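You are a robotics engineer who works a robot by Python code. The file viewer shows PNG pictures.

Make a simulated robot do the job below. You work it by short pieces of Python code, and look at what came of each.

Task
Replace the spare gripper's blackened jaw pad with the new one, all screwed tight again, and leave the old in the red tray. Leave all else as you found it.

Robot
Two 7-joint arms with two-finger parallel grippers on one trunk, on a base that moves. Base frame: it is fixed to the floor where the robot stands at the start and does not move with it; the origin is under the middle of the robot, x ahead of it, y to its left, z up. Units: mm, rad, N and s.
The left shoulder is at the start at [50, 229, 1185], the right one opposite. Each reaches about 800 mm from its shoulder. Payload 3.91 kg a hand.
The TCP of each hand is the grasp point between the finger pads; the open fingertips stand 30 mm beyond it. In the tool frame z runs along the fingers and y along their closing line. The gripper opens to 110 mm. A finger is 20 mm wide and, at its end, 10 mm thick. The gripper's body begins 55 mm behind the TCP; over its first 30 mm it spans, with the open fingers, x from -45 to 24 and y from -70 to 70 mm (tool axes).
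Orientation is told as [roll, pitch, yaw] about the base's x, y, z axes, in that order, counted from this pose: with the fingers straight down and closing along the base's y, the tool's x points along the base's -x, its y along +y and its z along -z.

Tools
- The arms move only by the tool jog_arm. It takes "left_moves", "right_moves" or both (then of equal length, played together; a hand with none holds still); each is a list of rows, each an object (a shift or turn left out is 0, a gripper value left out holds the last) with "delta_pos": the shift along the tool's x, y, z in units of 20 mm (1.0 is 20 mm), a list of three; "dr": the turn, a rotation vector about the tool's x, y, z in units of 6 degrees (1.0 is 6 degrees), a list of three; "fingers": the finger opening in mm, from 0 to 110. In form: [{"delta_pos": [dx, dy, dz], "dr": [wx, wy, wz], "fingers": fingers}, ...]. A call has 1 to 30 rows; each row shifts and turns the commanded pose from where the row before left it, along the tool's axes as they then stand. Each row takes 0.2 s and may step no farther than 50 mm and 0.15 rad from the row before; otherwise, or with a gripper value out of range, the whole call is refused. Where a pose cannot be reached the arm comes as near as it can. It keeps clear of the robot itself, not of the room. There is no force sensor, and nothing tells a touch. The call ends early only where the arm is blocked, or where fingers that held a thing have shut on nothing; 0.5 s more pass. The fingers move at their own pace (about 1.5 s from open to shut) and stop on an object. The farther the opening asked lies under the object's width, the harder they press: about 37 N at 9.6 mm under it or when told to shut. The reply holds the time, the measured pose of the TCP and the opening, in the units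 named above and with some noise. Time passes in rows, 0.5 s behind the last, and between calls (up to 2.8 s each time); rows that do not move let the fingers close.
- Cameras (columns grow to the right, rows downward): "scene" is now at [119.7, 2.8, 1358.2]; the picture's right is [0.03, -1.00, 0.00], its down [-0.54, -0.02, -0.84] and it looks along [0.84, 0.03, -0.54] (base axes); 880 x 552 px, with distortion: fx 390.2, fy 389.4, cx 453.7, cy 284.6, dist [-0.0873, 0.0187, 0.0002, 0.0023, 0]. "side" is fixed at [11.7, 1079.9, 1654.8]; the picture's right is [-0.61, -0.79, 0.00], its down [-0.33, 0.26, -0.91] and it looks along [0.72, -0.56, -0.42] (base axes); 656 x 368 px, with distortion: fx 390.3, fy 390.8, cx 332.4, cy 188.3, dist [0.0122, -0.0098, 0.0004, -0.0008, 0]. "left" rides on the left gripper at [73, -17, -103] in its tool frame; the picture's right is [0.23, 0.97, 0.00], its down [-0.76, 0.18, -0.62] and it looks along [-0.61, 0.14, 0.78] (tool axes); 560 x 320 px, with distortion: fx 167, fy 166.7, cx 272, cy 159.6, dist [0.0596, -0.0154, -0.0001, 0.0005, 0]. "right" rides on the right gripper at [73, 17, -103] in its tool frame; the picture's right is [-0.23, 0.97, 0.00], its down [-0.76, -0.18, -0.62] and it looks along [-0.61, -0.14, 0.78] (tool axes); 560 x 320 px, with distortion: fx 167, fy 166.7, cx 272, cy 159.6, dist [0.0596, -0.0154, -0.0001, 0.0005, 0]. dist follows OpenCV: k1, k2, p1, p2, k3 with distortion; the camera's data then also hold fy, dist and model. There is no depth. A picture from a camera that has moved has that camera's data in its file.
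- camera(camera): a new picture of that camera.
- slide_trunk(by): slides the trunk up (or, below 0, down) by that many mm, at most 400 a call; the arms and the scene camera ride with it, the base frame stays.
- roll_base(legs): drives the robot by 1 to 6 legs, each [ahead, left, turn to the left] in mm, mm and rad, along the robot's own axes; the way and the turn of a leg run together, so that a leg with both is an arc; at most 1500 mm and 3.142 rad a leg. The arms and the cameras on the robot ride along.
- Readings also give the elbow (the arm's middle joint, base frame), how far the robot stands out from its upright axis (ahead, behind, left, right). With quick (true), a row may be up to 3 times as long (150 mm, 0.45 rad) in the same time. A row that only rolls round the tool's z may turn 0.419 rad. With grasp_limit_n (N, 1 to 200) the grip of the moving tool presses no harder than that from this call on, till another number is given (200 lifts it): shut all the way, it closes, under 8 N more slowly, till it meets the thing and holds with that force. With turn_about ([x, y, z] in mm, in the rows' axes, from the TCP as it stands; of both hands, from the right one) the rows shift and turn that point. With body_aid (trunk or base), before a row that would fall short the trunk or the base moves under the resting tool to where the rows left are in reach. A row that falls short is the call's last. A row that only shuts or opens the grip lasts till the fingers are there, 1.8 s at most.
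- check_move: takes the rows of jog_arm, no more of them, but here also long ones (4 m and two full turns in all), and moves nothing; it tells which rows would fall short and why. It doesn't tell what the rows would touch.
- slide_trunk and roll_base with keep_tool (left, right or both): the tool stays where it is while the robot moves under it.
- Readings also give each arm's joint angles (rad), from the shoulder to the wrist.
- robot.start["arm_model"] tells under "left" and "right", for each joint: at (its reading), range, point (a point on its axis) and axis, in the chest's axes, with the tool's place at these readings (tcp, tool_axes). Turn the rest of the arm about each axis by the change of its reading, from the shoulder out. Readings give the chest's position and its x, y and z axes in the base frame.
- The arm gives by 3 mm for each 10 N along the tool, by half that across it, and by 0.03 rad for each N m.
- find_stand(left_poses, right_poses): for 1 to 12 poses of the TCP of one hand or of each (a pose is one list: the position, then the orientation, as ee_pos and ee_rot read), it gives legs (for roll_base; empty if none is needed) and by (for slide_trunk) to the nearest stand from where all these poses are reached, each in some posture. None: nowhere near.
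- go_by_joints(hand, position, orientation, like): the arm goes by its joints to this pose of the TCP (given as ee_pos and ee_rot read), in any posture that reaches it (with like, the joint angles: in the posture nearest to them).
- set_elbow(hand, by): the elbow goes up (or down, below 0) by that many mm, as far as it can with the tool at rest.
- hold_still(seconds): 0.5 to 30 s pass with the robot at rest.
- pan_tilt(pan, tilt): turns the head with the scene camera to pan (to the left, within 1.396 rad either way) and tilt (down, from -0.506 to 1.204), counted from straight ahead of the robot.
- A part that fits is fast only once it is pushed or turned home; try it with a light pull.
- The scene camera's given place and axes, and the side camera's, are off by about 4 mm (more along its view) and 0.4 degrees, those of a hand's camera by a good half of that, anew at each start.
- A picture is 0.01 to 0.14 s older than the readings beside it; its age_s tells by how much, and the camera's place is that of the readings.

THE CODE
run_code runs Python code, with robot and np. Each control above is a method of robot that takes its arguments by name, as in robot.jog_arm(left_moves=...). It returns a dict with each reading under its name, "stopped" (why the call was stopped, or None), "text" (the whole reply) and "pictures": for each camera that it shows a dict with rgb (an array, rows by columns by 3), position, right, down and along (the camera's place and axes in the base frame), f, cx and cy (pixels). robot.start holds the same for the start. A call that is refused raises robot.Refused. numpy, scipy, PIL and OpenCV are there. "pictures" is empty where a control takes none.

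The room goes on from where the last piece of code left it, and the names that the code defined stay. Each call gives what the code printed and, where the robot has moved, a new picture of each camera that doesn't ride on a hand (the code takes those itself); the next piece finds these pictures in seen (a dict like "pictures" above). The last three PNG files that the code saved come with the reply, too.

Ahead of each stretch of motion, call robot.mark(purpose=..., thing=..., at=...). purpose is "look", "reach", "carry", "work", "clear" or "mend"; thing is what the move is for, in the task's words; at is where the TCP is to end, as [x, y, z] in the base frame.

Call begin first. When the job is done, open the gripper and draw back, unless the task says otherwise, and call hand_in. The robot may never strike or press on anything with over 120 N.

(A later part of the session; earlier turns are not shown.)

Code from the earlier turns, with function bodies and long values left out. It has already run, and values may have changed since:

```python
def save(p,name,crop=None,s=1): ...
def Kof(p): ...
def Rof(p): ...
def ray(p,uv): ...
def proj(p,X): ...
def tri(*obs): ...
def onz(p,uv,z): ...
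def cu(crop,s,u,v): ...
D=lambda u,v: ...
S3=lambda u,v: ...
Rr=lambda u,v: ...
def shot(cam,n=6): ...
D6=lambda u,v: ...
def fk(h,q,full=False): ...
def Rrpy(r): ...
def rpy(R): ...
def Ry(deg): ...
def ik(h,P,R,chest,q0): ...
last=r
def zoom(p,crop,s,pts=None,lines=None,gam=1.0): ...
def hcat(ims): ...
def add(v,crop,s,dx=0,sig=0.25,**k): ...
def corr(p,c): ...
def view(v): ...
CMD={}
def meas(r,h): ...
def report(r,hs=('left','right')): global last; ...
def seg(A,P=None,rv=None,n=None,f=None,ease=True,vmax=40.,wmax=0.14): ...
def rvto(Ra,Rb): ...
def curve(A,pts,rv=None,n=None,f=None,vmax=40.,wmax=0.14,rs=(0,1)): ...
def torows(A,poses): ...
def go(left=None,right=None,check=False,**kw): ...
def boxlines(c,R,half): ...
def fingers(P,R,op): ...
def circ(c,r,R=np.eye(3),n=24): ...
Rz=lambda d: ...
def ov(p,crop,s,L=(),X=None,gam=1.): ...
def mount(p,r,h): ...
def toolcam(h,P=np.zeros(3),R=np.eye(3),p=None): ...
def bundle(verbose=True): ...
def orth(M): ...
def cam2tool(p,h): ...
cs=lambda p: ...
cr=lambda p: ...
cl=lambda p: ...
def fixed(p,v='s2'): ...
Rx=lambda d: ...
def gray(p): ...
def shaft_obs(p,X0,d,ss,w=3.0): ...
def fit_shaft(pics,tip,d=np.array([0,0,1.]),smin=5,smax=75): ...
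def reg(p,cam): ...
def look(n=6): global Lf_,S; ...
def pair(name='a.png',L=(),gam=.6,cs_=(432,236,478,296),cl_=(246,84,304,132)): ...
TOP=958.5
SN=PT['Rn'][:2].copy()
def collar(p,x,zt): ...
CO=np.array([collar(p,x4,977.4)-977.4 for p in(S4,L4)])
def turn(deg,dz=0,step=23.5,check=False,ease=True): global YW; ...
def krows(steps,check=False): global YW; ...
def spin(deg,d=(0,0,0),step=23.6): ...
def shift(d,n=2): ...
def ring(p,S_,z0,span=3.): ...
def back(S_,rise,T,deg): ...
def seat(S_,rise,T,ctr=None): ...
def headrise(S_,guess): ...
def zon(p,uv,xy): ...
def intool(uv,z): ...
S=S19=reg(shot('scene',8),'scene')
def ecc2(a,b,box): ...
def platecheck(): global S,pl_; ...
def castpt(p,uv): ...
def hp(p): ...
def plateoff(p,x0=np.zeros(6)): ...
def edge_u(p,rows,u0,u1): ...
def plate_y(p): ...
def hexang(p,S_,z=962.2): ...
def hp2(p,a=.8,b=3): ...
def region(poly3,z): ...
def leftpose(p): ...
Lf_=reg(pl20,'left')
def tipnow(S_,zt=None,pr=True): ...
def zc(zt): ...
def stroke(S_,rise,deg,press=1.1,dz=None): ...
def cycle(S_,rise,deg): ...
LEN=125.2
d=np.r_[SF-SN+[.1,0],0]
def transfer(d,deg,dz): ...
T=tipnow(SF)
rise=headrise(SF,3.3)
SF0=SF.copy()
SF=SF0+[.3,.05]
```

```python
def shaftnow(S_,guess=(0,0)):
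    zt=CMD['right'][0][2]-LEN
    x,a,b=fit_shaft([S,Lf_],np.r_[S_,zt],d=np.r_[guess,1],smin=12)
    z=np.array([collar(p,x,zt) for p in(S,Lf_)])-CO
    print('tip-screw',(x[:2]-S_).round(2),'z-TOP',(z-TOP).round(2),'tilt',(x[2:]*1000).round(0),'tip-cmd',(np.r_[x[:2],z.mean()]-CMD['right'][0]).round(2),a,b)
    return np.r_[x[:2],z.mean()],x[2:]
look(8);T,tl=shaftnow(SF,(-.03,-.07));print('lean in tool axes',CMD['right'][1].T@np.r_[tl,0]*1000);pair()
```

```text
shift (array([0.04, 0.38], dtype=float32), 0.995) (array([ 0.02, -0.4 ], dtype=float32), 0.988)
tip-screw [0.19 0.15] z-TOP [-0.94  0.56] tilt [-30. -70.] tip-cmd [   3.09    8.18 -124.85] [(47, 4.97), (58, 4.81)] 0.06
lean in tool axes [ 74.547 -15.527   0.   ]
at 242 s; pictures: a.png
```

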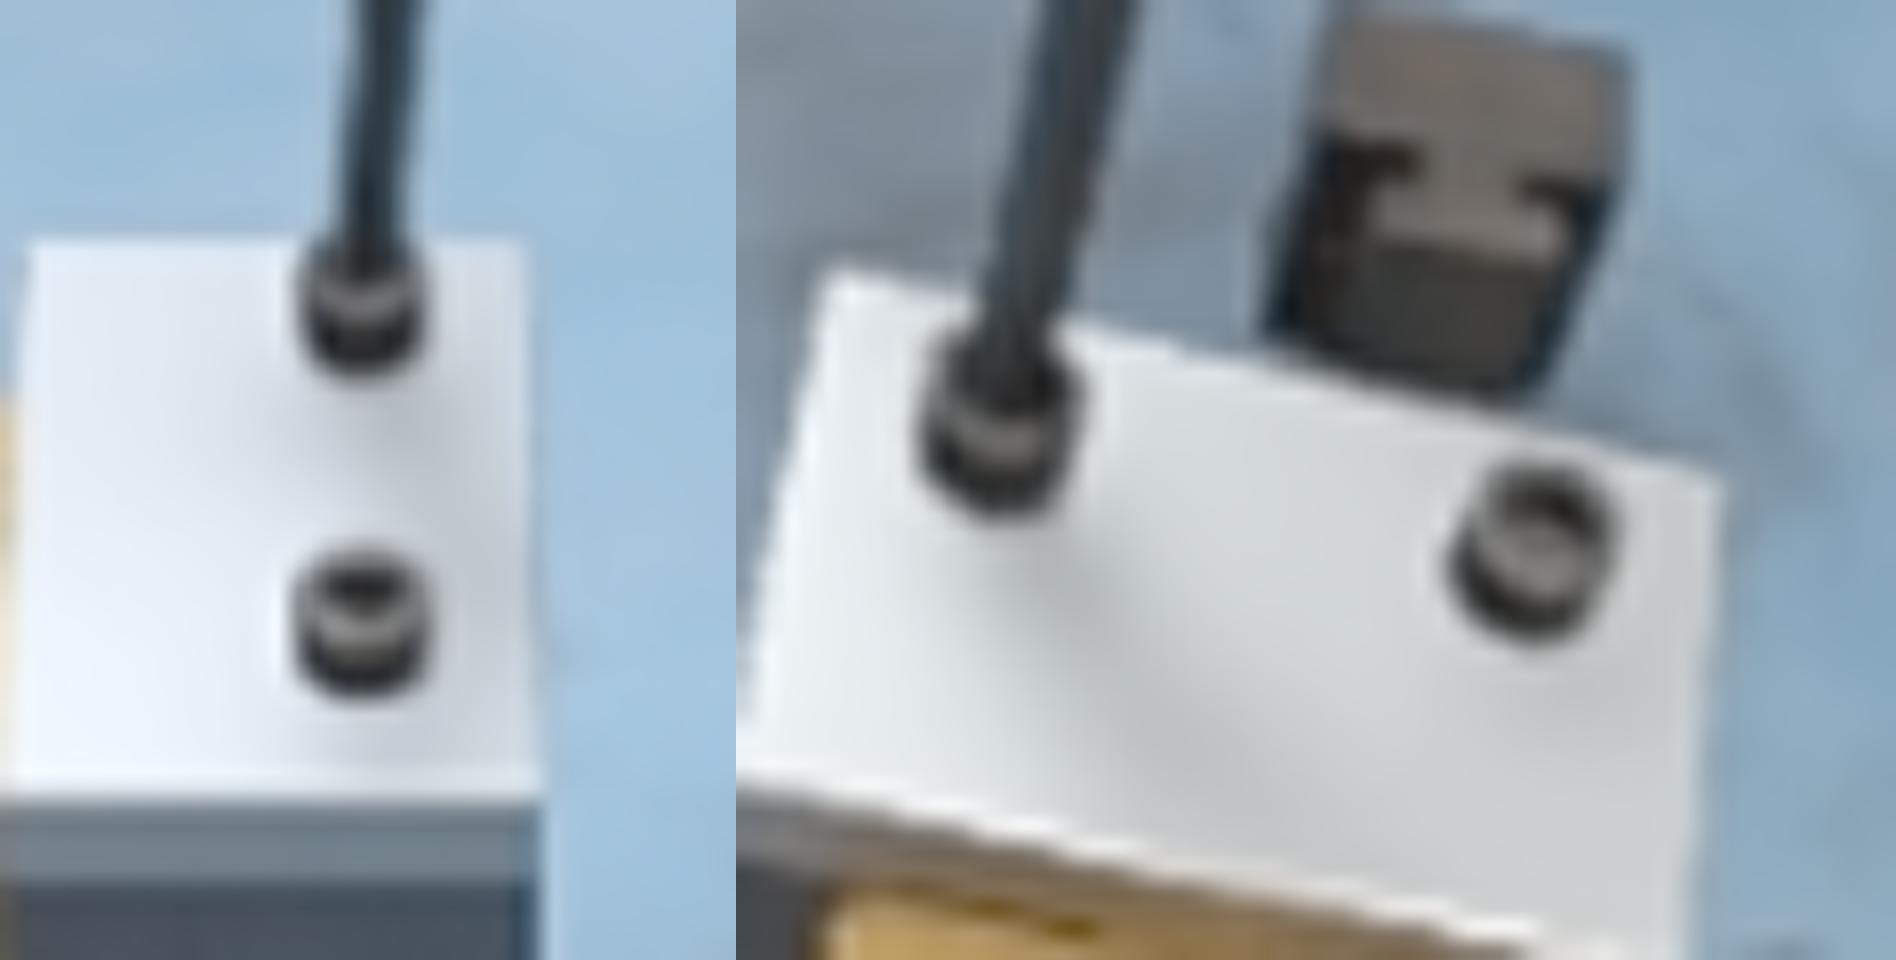

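```python
robot.mark(purpose='mend',thing='hex key: set upright in the far screw',at=[636.3,301.3,1080.7])
d=np.array([636.5,301.4])-CMD['right'][0][:2]
krows([([d[0]*.1,d[1]*.1,-1.5],0),([d[0]*.3,d[1]*.3,-.9],0),([d[0]*.35,d[1]*.35,0],0),([d[0]*.25,d[1]*.25,0],0)])
look(8);T,tl=shaftnow(SF);headrise(SF,1.2);headrise(SN,.9);pair()
```

```text
t=243.5 right cmd [ 636.5   301.4  1080.76] yaw 55.0 err [-1.5 -0.7  3. ] [-4. -2. -4.] open 16.3 q [ 1.92   0.131 -1.44   1.323 -1.272  1.822 -2.838] chest z 1085.3
shift (array([-0.08,  0.42], dtype=float32), 0.995) (array([-0.12, -0.3 ], dtype=float32), 0.987)
tip-screw [0.16 0.22] z-TOP [-2.29 -1.74] tilt [-1. -9.] tip-cmd [  -0.39   -0.41 -124.28] [(48, 5.22), (63, 4.9)] 0.065
head rise [0.66 1.77]
head rise [0.6  1.15]
at 244 s; pictures: scene, side, a.png
```

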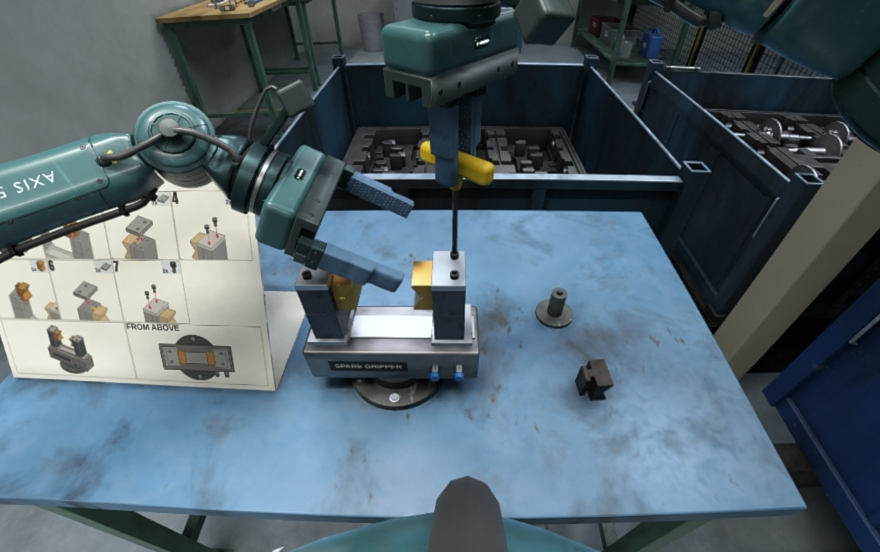

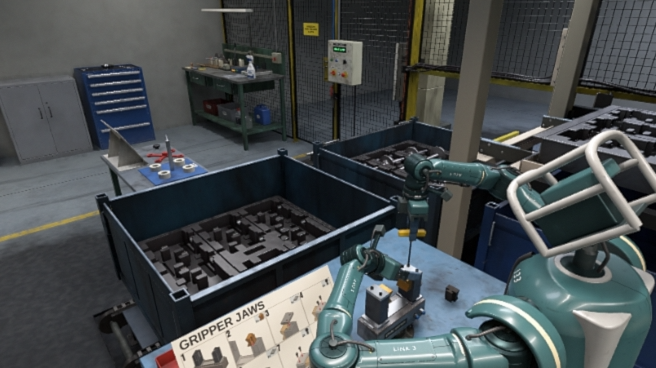

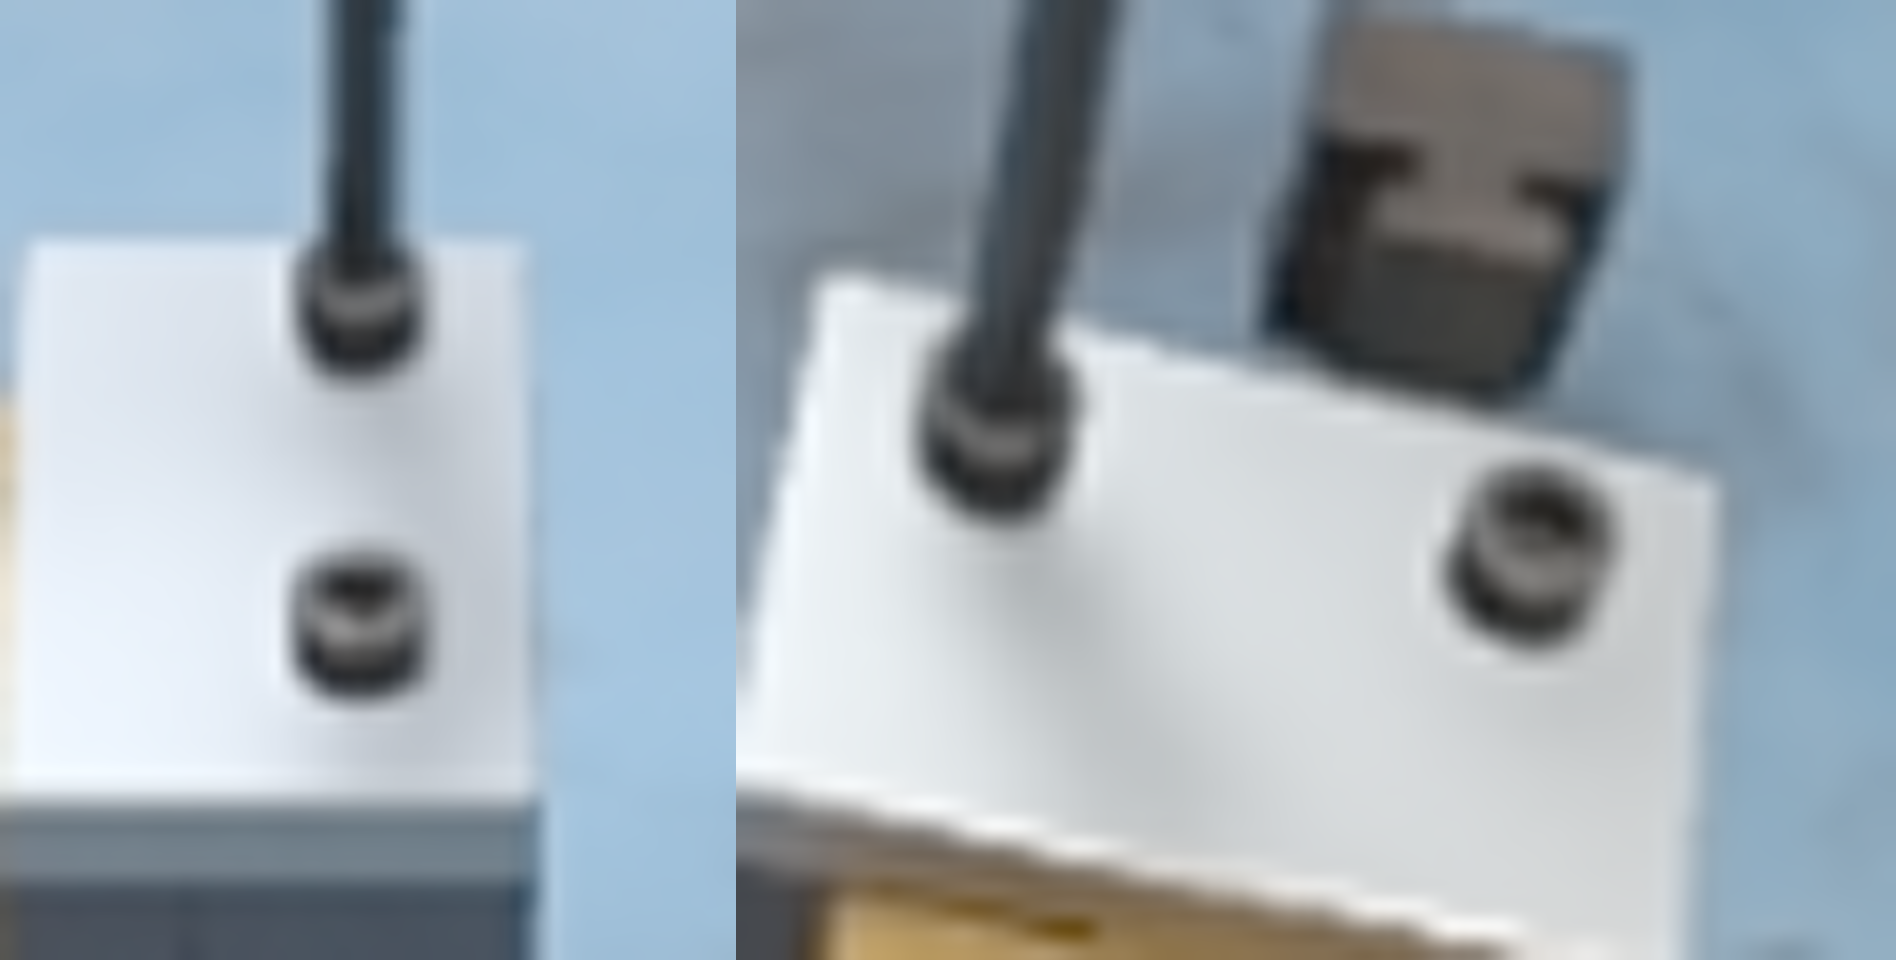

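```python
SF=SF0+[.4,.15];ECC=Ry(54).T@np.array([-.4,.4,0])
def centre(S_):
    P,R=CMD['right'];return np.r_[S_-[0,-.2]-(P+R@ECC)[:2],0]
robot.mark(purpose='work',thing='far screw: screw in',at=[636.3,301,1080])
krows(shift(centre(SF),1)+spin(-305,[0,0,-.8]))
look(8);T,tl=shaftnow(SF);rise=headrise(SF,.6);pair()
```

```text
t=246.9 right cmd [ 636.61  301.18 1079.96] yaw 110.0 err [-1.3 -0.8  1.8] [ 4. -4. -8.] open 16.3 q [ 2.4    0.024 -2.15   1.328 -0.625  1.396  2.196] chest z 1084.8
shift (array([-0.07,  0.12], dtype=float32), 0.998) (array([-0.23, -0.24], dtype=float32), 0.988)
tip-screw [0.08 0.03] z-TOP [-3.04 -2.74] tilt [ 2. -4.] tip-cmd [  -0.47   -0.28 -124.35] [(49, 5.1), (63, 4.94)] 0.06
head rise [-0.31  1.21]
at 247 s; pictures: scene, side, a.png
```

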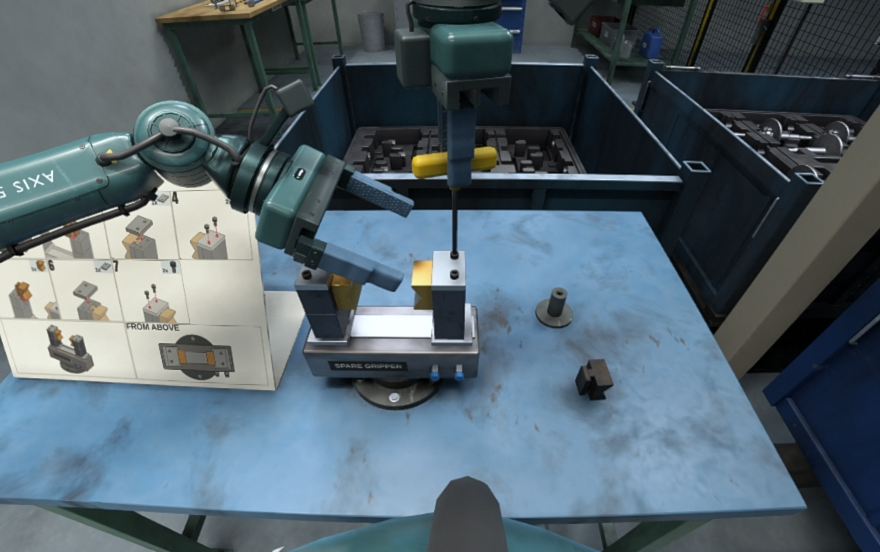

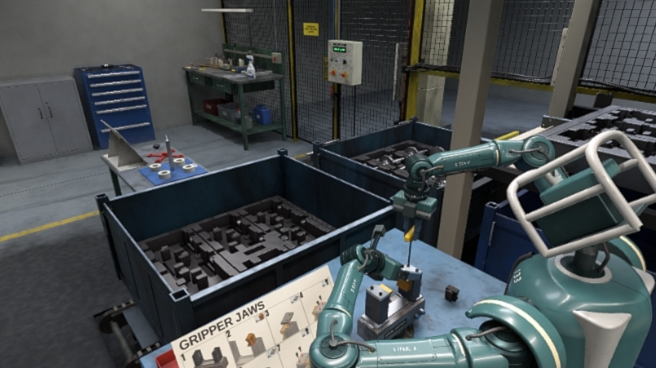

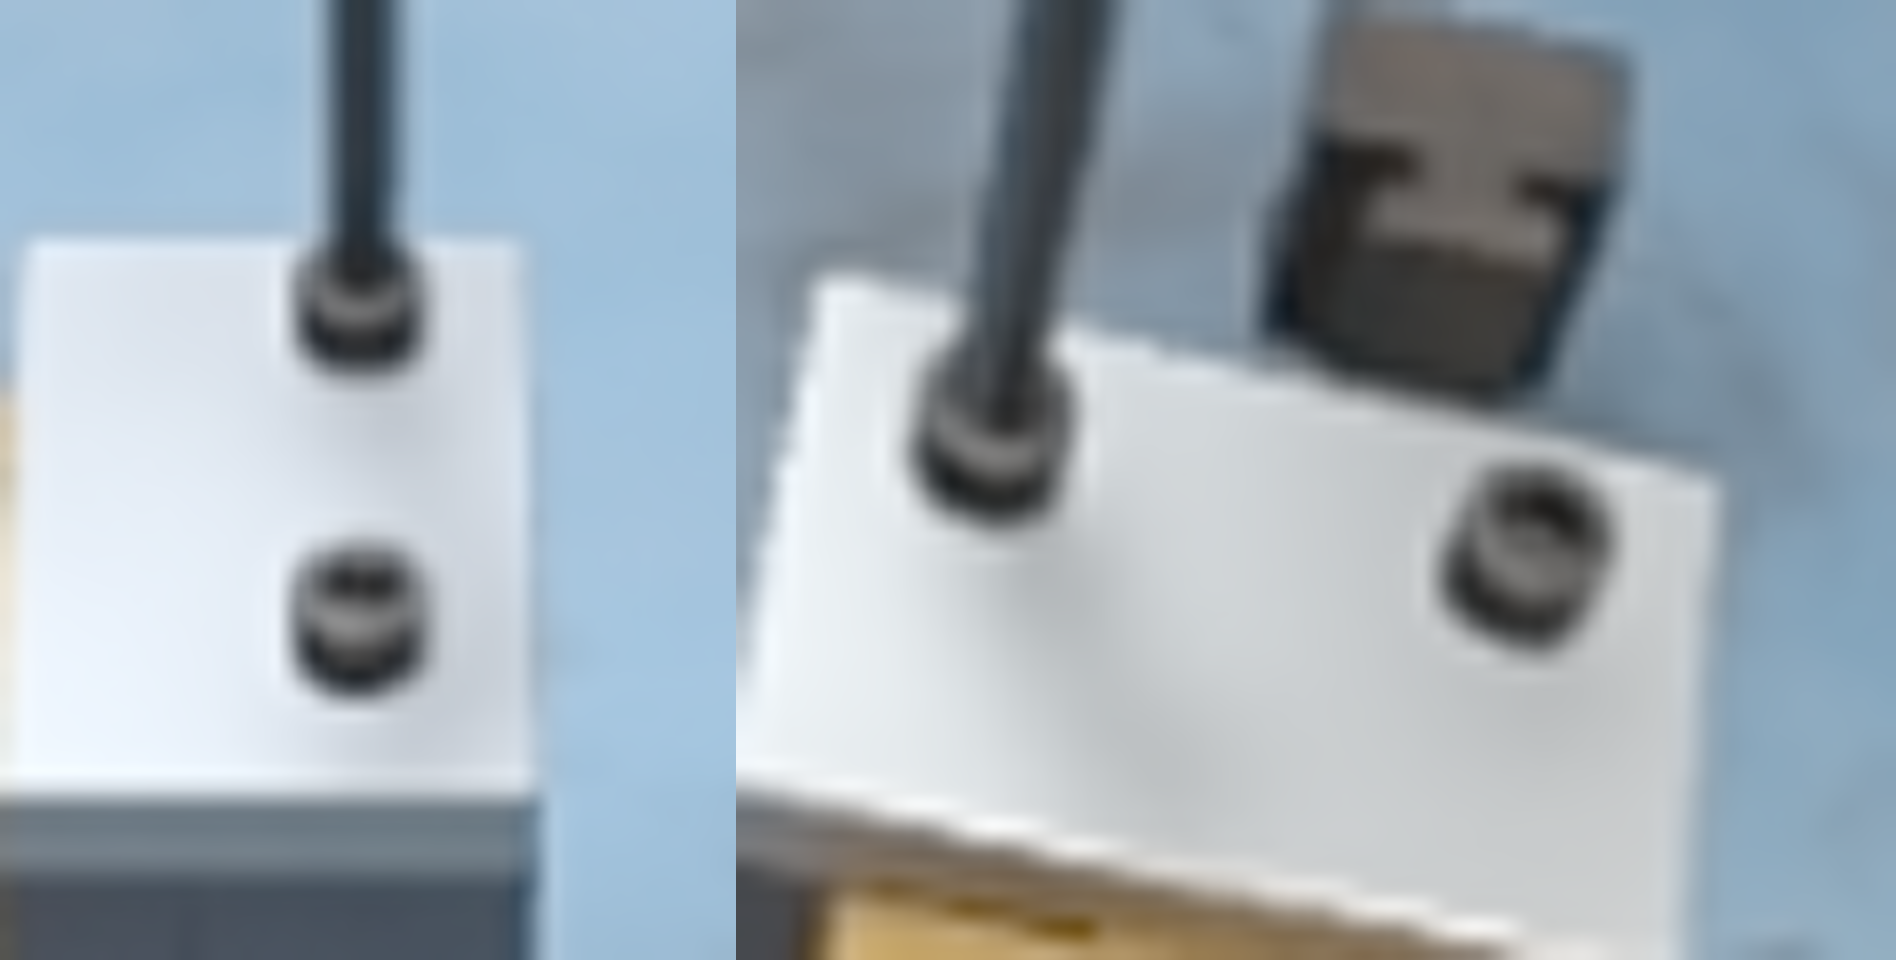

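```python
look(8); T,tl=shaftnow(SF); rf=headrise(SF,0.7); rn=headrise(SN,0.8); print(plate_y(S)); pair()
save(S['rgb'],'b.png') if False else None
from PIL import Image
Image.fromarray(np.clip(S['rgb'],0,255).astype(np.uint8)).save('b.png')
print(last['text'][:1500])
```

```text
shift (array([-0.07,  0.12], dtype=float32), 0.998) (array([-0.22, -0.22], dtype=float32), 0.987)
tip-screw [0.09 0.03] z-TOP [-3.04 -2.74] tilt [ 2. -4.] tip-cmd [  -0.47   -0.27 -124.35] [(49, 5.09), (63, 4.94)] 0.06
head rise [-0.31  1.23]
head rise [0.8  1.32]
-0.3448159566884033
time_s: 246.9
left_ee_pos: [617.4, 376.0, 999.3]
left_ee_rot: [-0.004, 1.045, 1.628]
left_opening: 109.7
left_joint angles: [1.527, 1.033, -1.484, 1.953, -0.841, 0.813, -0.883]
left_elbow: [410.0, 764.3, 1080.2]
right_ee_pos: [635.3, 300.4, 1081.8]
right_ee_rot: [-0.005, -0.002, 1.912]
right_opening: 16.3
right_joint angles: [2.4, 0.024, -2.15, 1.328, -0.625, 1.396, 2.196]
right_elbow: [453.2, 61.3, 1306.1]
right joints allow a turn about the tool's z of: [1.047, -5.411]
trunk travel left (down, up): [-305.0, 198.0]
robot x, y, heading: [182.7, 280.6, 0.01]
stands out: [510.0, 295.0, 549.0, 295.0]
chest position: [186.2, 278.9, 1084.8]
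chest axes: [[1.0, 0.008, 0.0006], [-0.008, 1.0, 0.0], [-0.0006, 0.0, 1.0]]
head pan, tilt: [0.051, 0.778]
at 247 s; pictures: a.png, b.png
```

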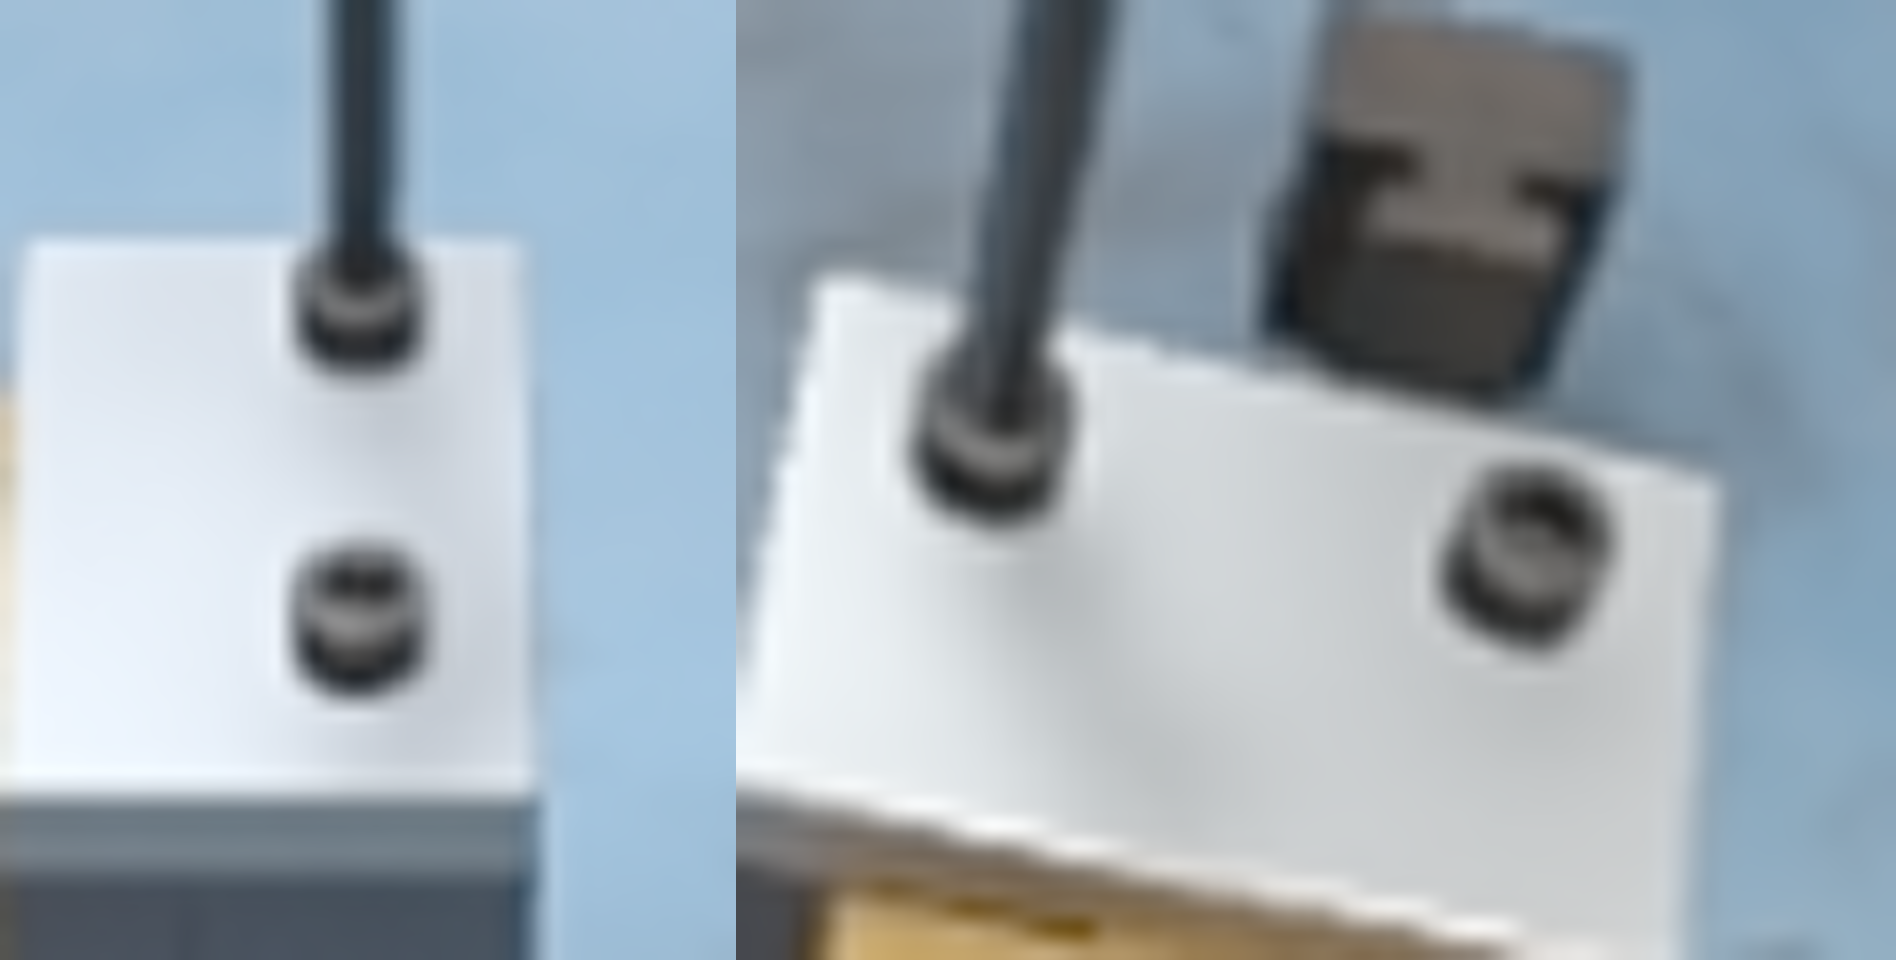

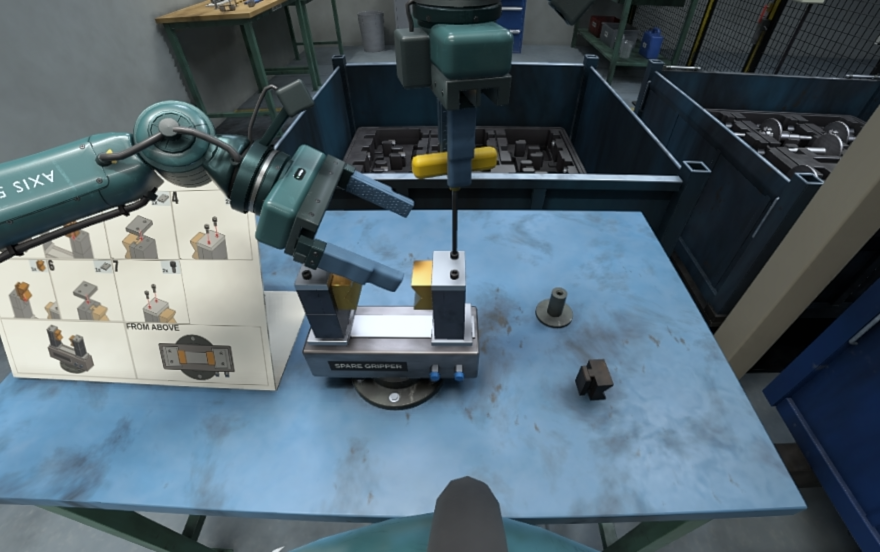

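```python
robot.mark(purpose='work',thing='far screw of the jaw pad (tighten)',at=[636.3,301.0,1079.5])
krows(shift([0,0,zc(TOP+0.7+2.3)],2)+spin(305))
look(8);T,tl=shaftnow(SF);rf=headrise(SF,0.7);pair()
```

```text
t=250.7 right cmd [ 636.46  300.67 1086.7 ] yaw 55.0 err [-0.4 -0.9 -1.5] [ 2. -1.  0.] open 16.3 q [ 1.909  0.131 -1.414  1.323 -1.286  1.838 -2.838] chest z 1084.8
shift (array([-0.03,  0.23], dtype=float32), 0.995) (array([ 0.12, -0.39], dtype=float32), 0.986)
tip-screw [-0.08 -0.52] z-TOP [1.3  1.35] tilt [ 3. -6.] tip-cmd [  -0.49   -0.33 -126.88] [(42, 4.84), (57, 4.85)] 0.042
head rise [-0.29  1.34]
at 251 s; pictures: scene, side, a.png
```

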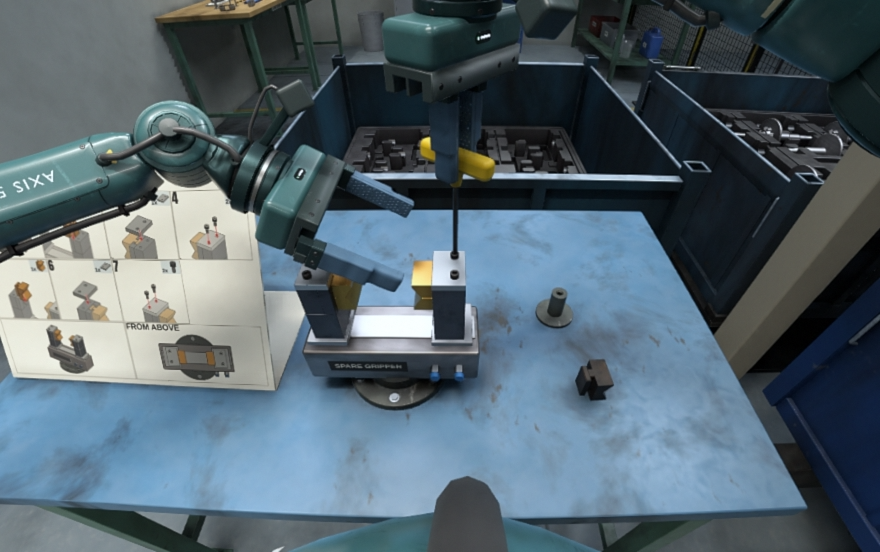

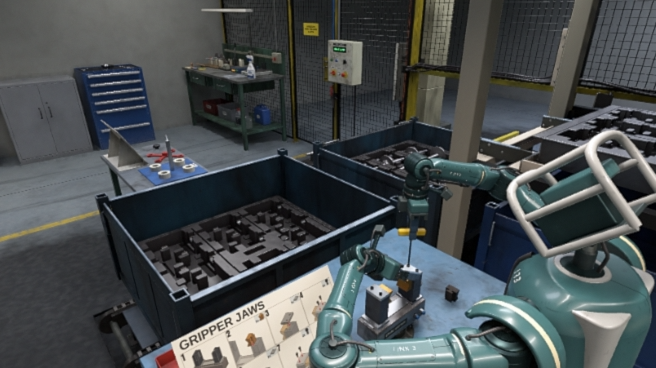

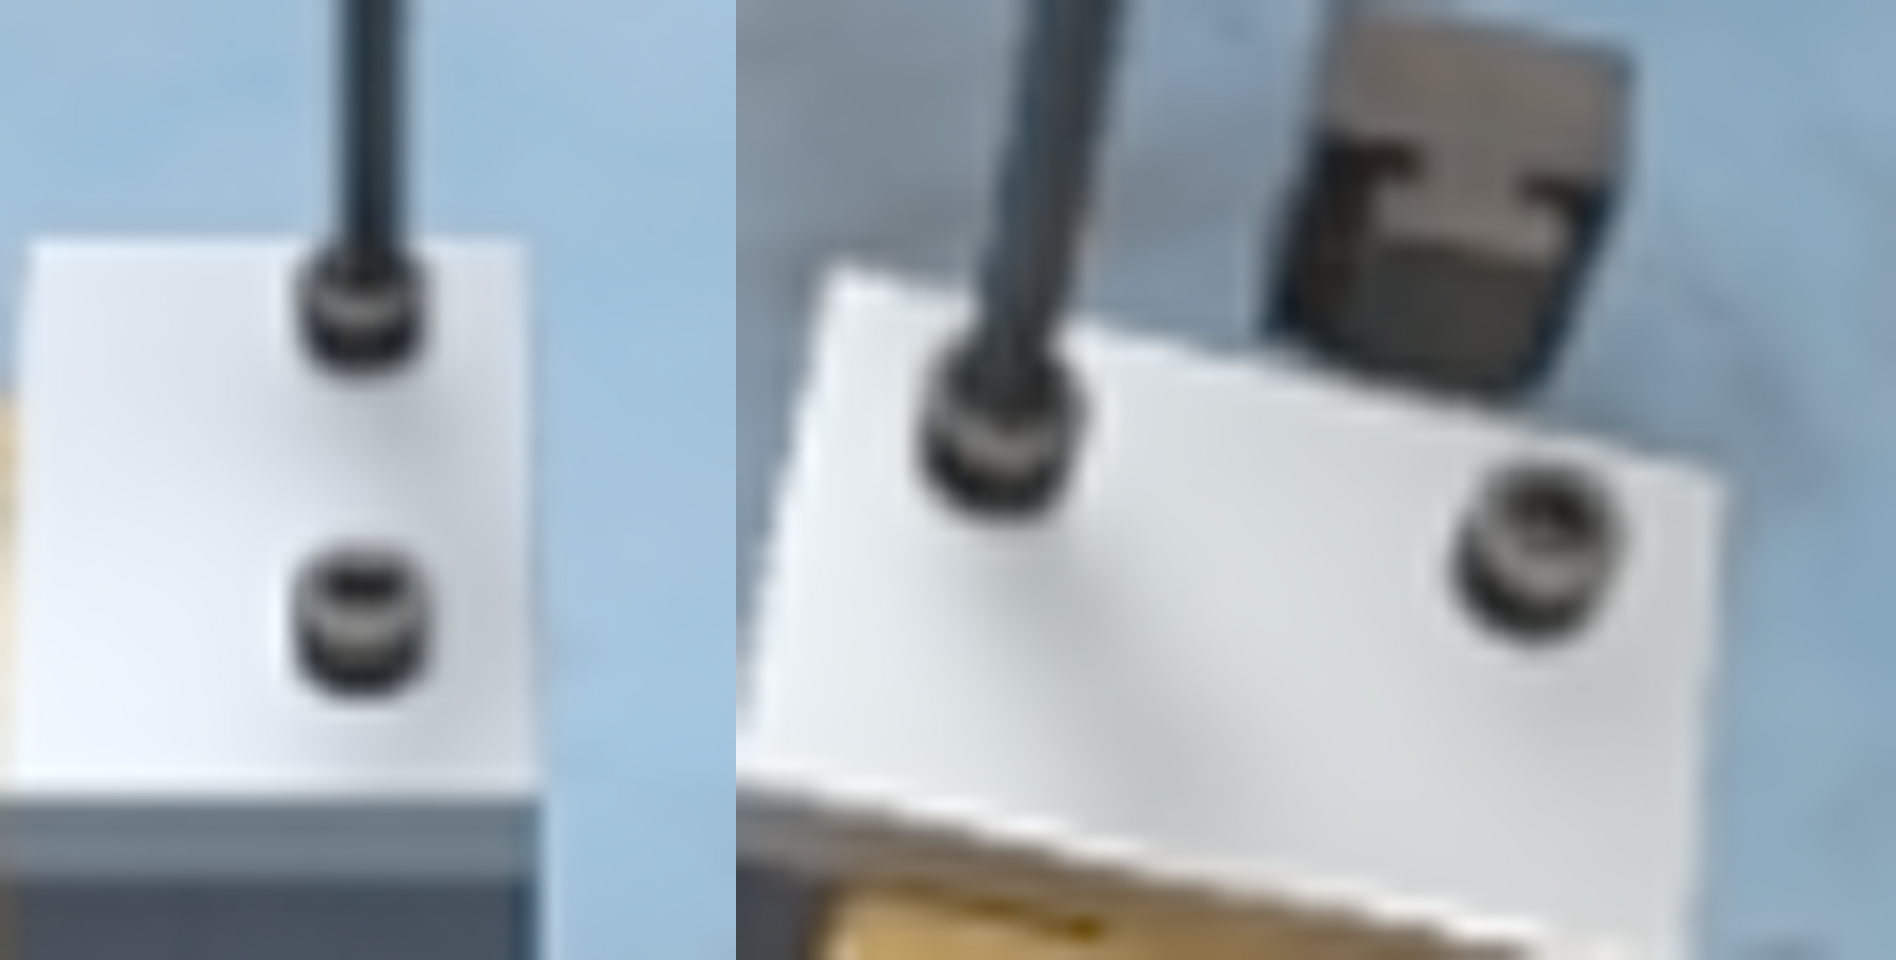

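```python
dz=zc(TOP+0.7-1.8)
krows(shift([0.0,0.4,0],1)+shift([0,0,dz],2))
look(6);T,tl=shaftnow(SF);pair()
```

```text
t=251.6 right cmd [ 636.46  301.07 1082.6 ] yaw 55.0 err [-0.7 -0.5  1. ] [-0. -2.  0.] open 16.3 q [ 1.904  0.129 -1.417  1.321 -1.29   1.834 -2.836] chest z 1084.9
shift (array([0.02, 0.19], dtype=float32), 0.995) (array([ 0.01, -0.4 ], dtype=float32), 0.987)
tip-screw [-0.09 -0.05] z-TOP [-1.85 -1.45] tilt [ 6. -1.] tip-cmd [  -0.5    -0.26 -125.75] [(46, 5.24), (62, 4.91)] 0.066
at 252 s; pictures: scene, side, a.png
```

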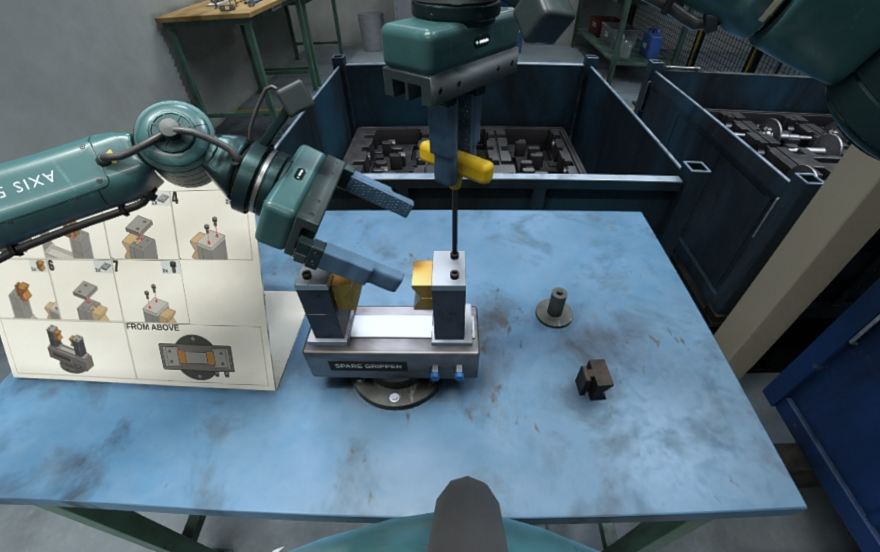

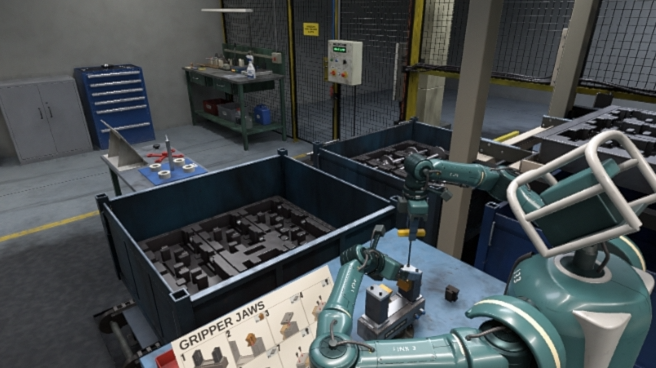

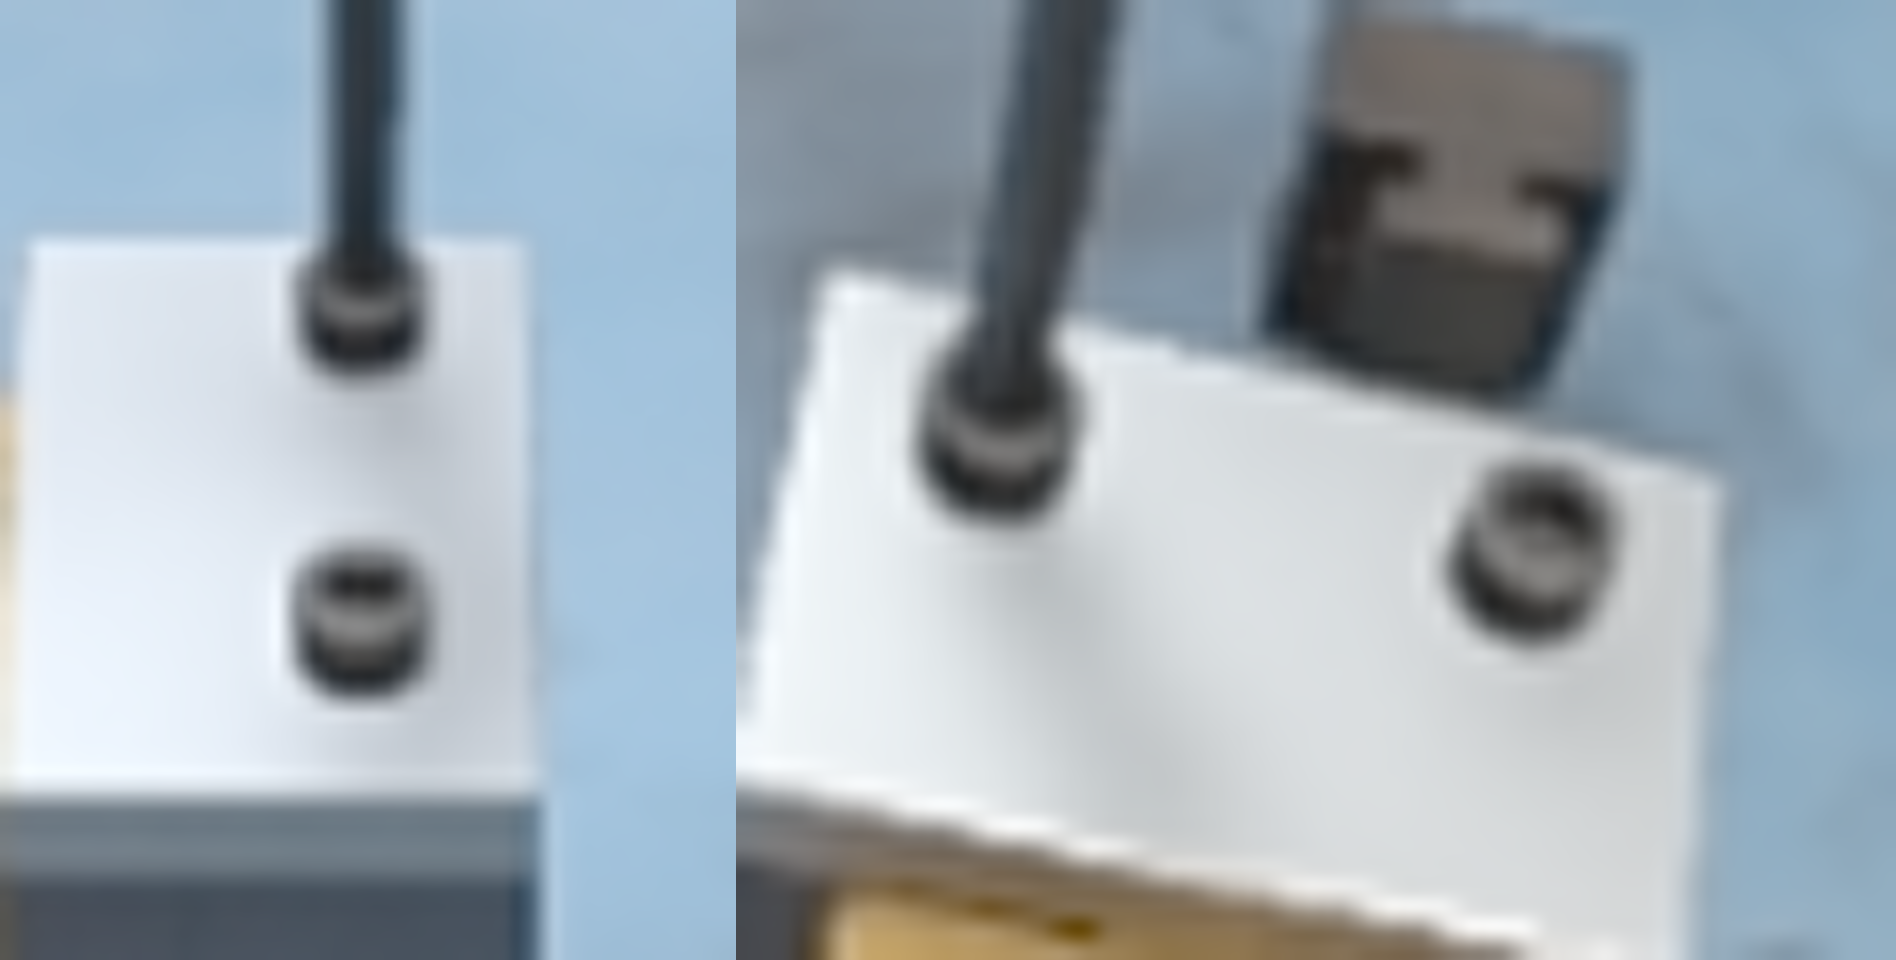

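```python
RH0=shot('right',4)
print(centre(SF))
krows(shift([0,0,zc(TOP+0.7-3.6-1.1)],2)+spin(-180,[0,0,-0.5]))
look(8);T,tl=shaftnow(SF);rf=headrise(SF,0.3);pair()
RH1=shot('right',4)
Image.fromarray(np.clip(np.hstack([RH0['rgb'],RH1['rgb']]),0,255).astype(np.uint8)).resize((1680,480)).save('b.png')
```

```text
[ 0.  -0.4  0. ]
t=254.2 right cmd [ 635.65  301.86 1079.2 ] yaw -125.0 err [-0.1 -1.2  2.4] [ 5. -3.  4.] open 16.3 q [ 2.149  0.124 -1.77   1.326 -0.99   1.602  0.199] chest z 1083.5
shift (array([ 0.01, -0.36], dtype=float32), 0.988) (array([-0.15, -0.43], dtype=float32), 0.985)
tip-screw [-0.09  0.02] z-TOP [-2.95 -3.55] tilt [-1.  3.] tip-cmd [   0.32   -0.97 -123.95] [(50, 5.0), (63, 4.9)] 0.068
head rise [-0.29  0.65]
at 254 s; pictures: scene, side, a.png, b.png
```

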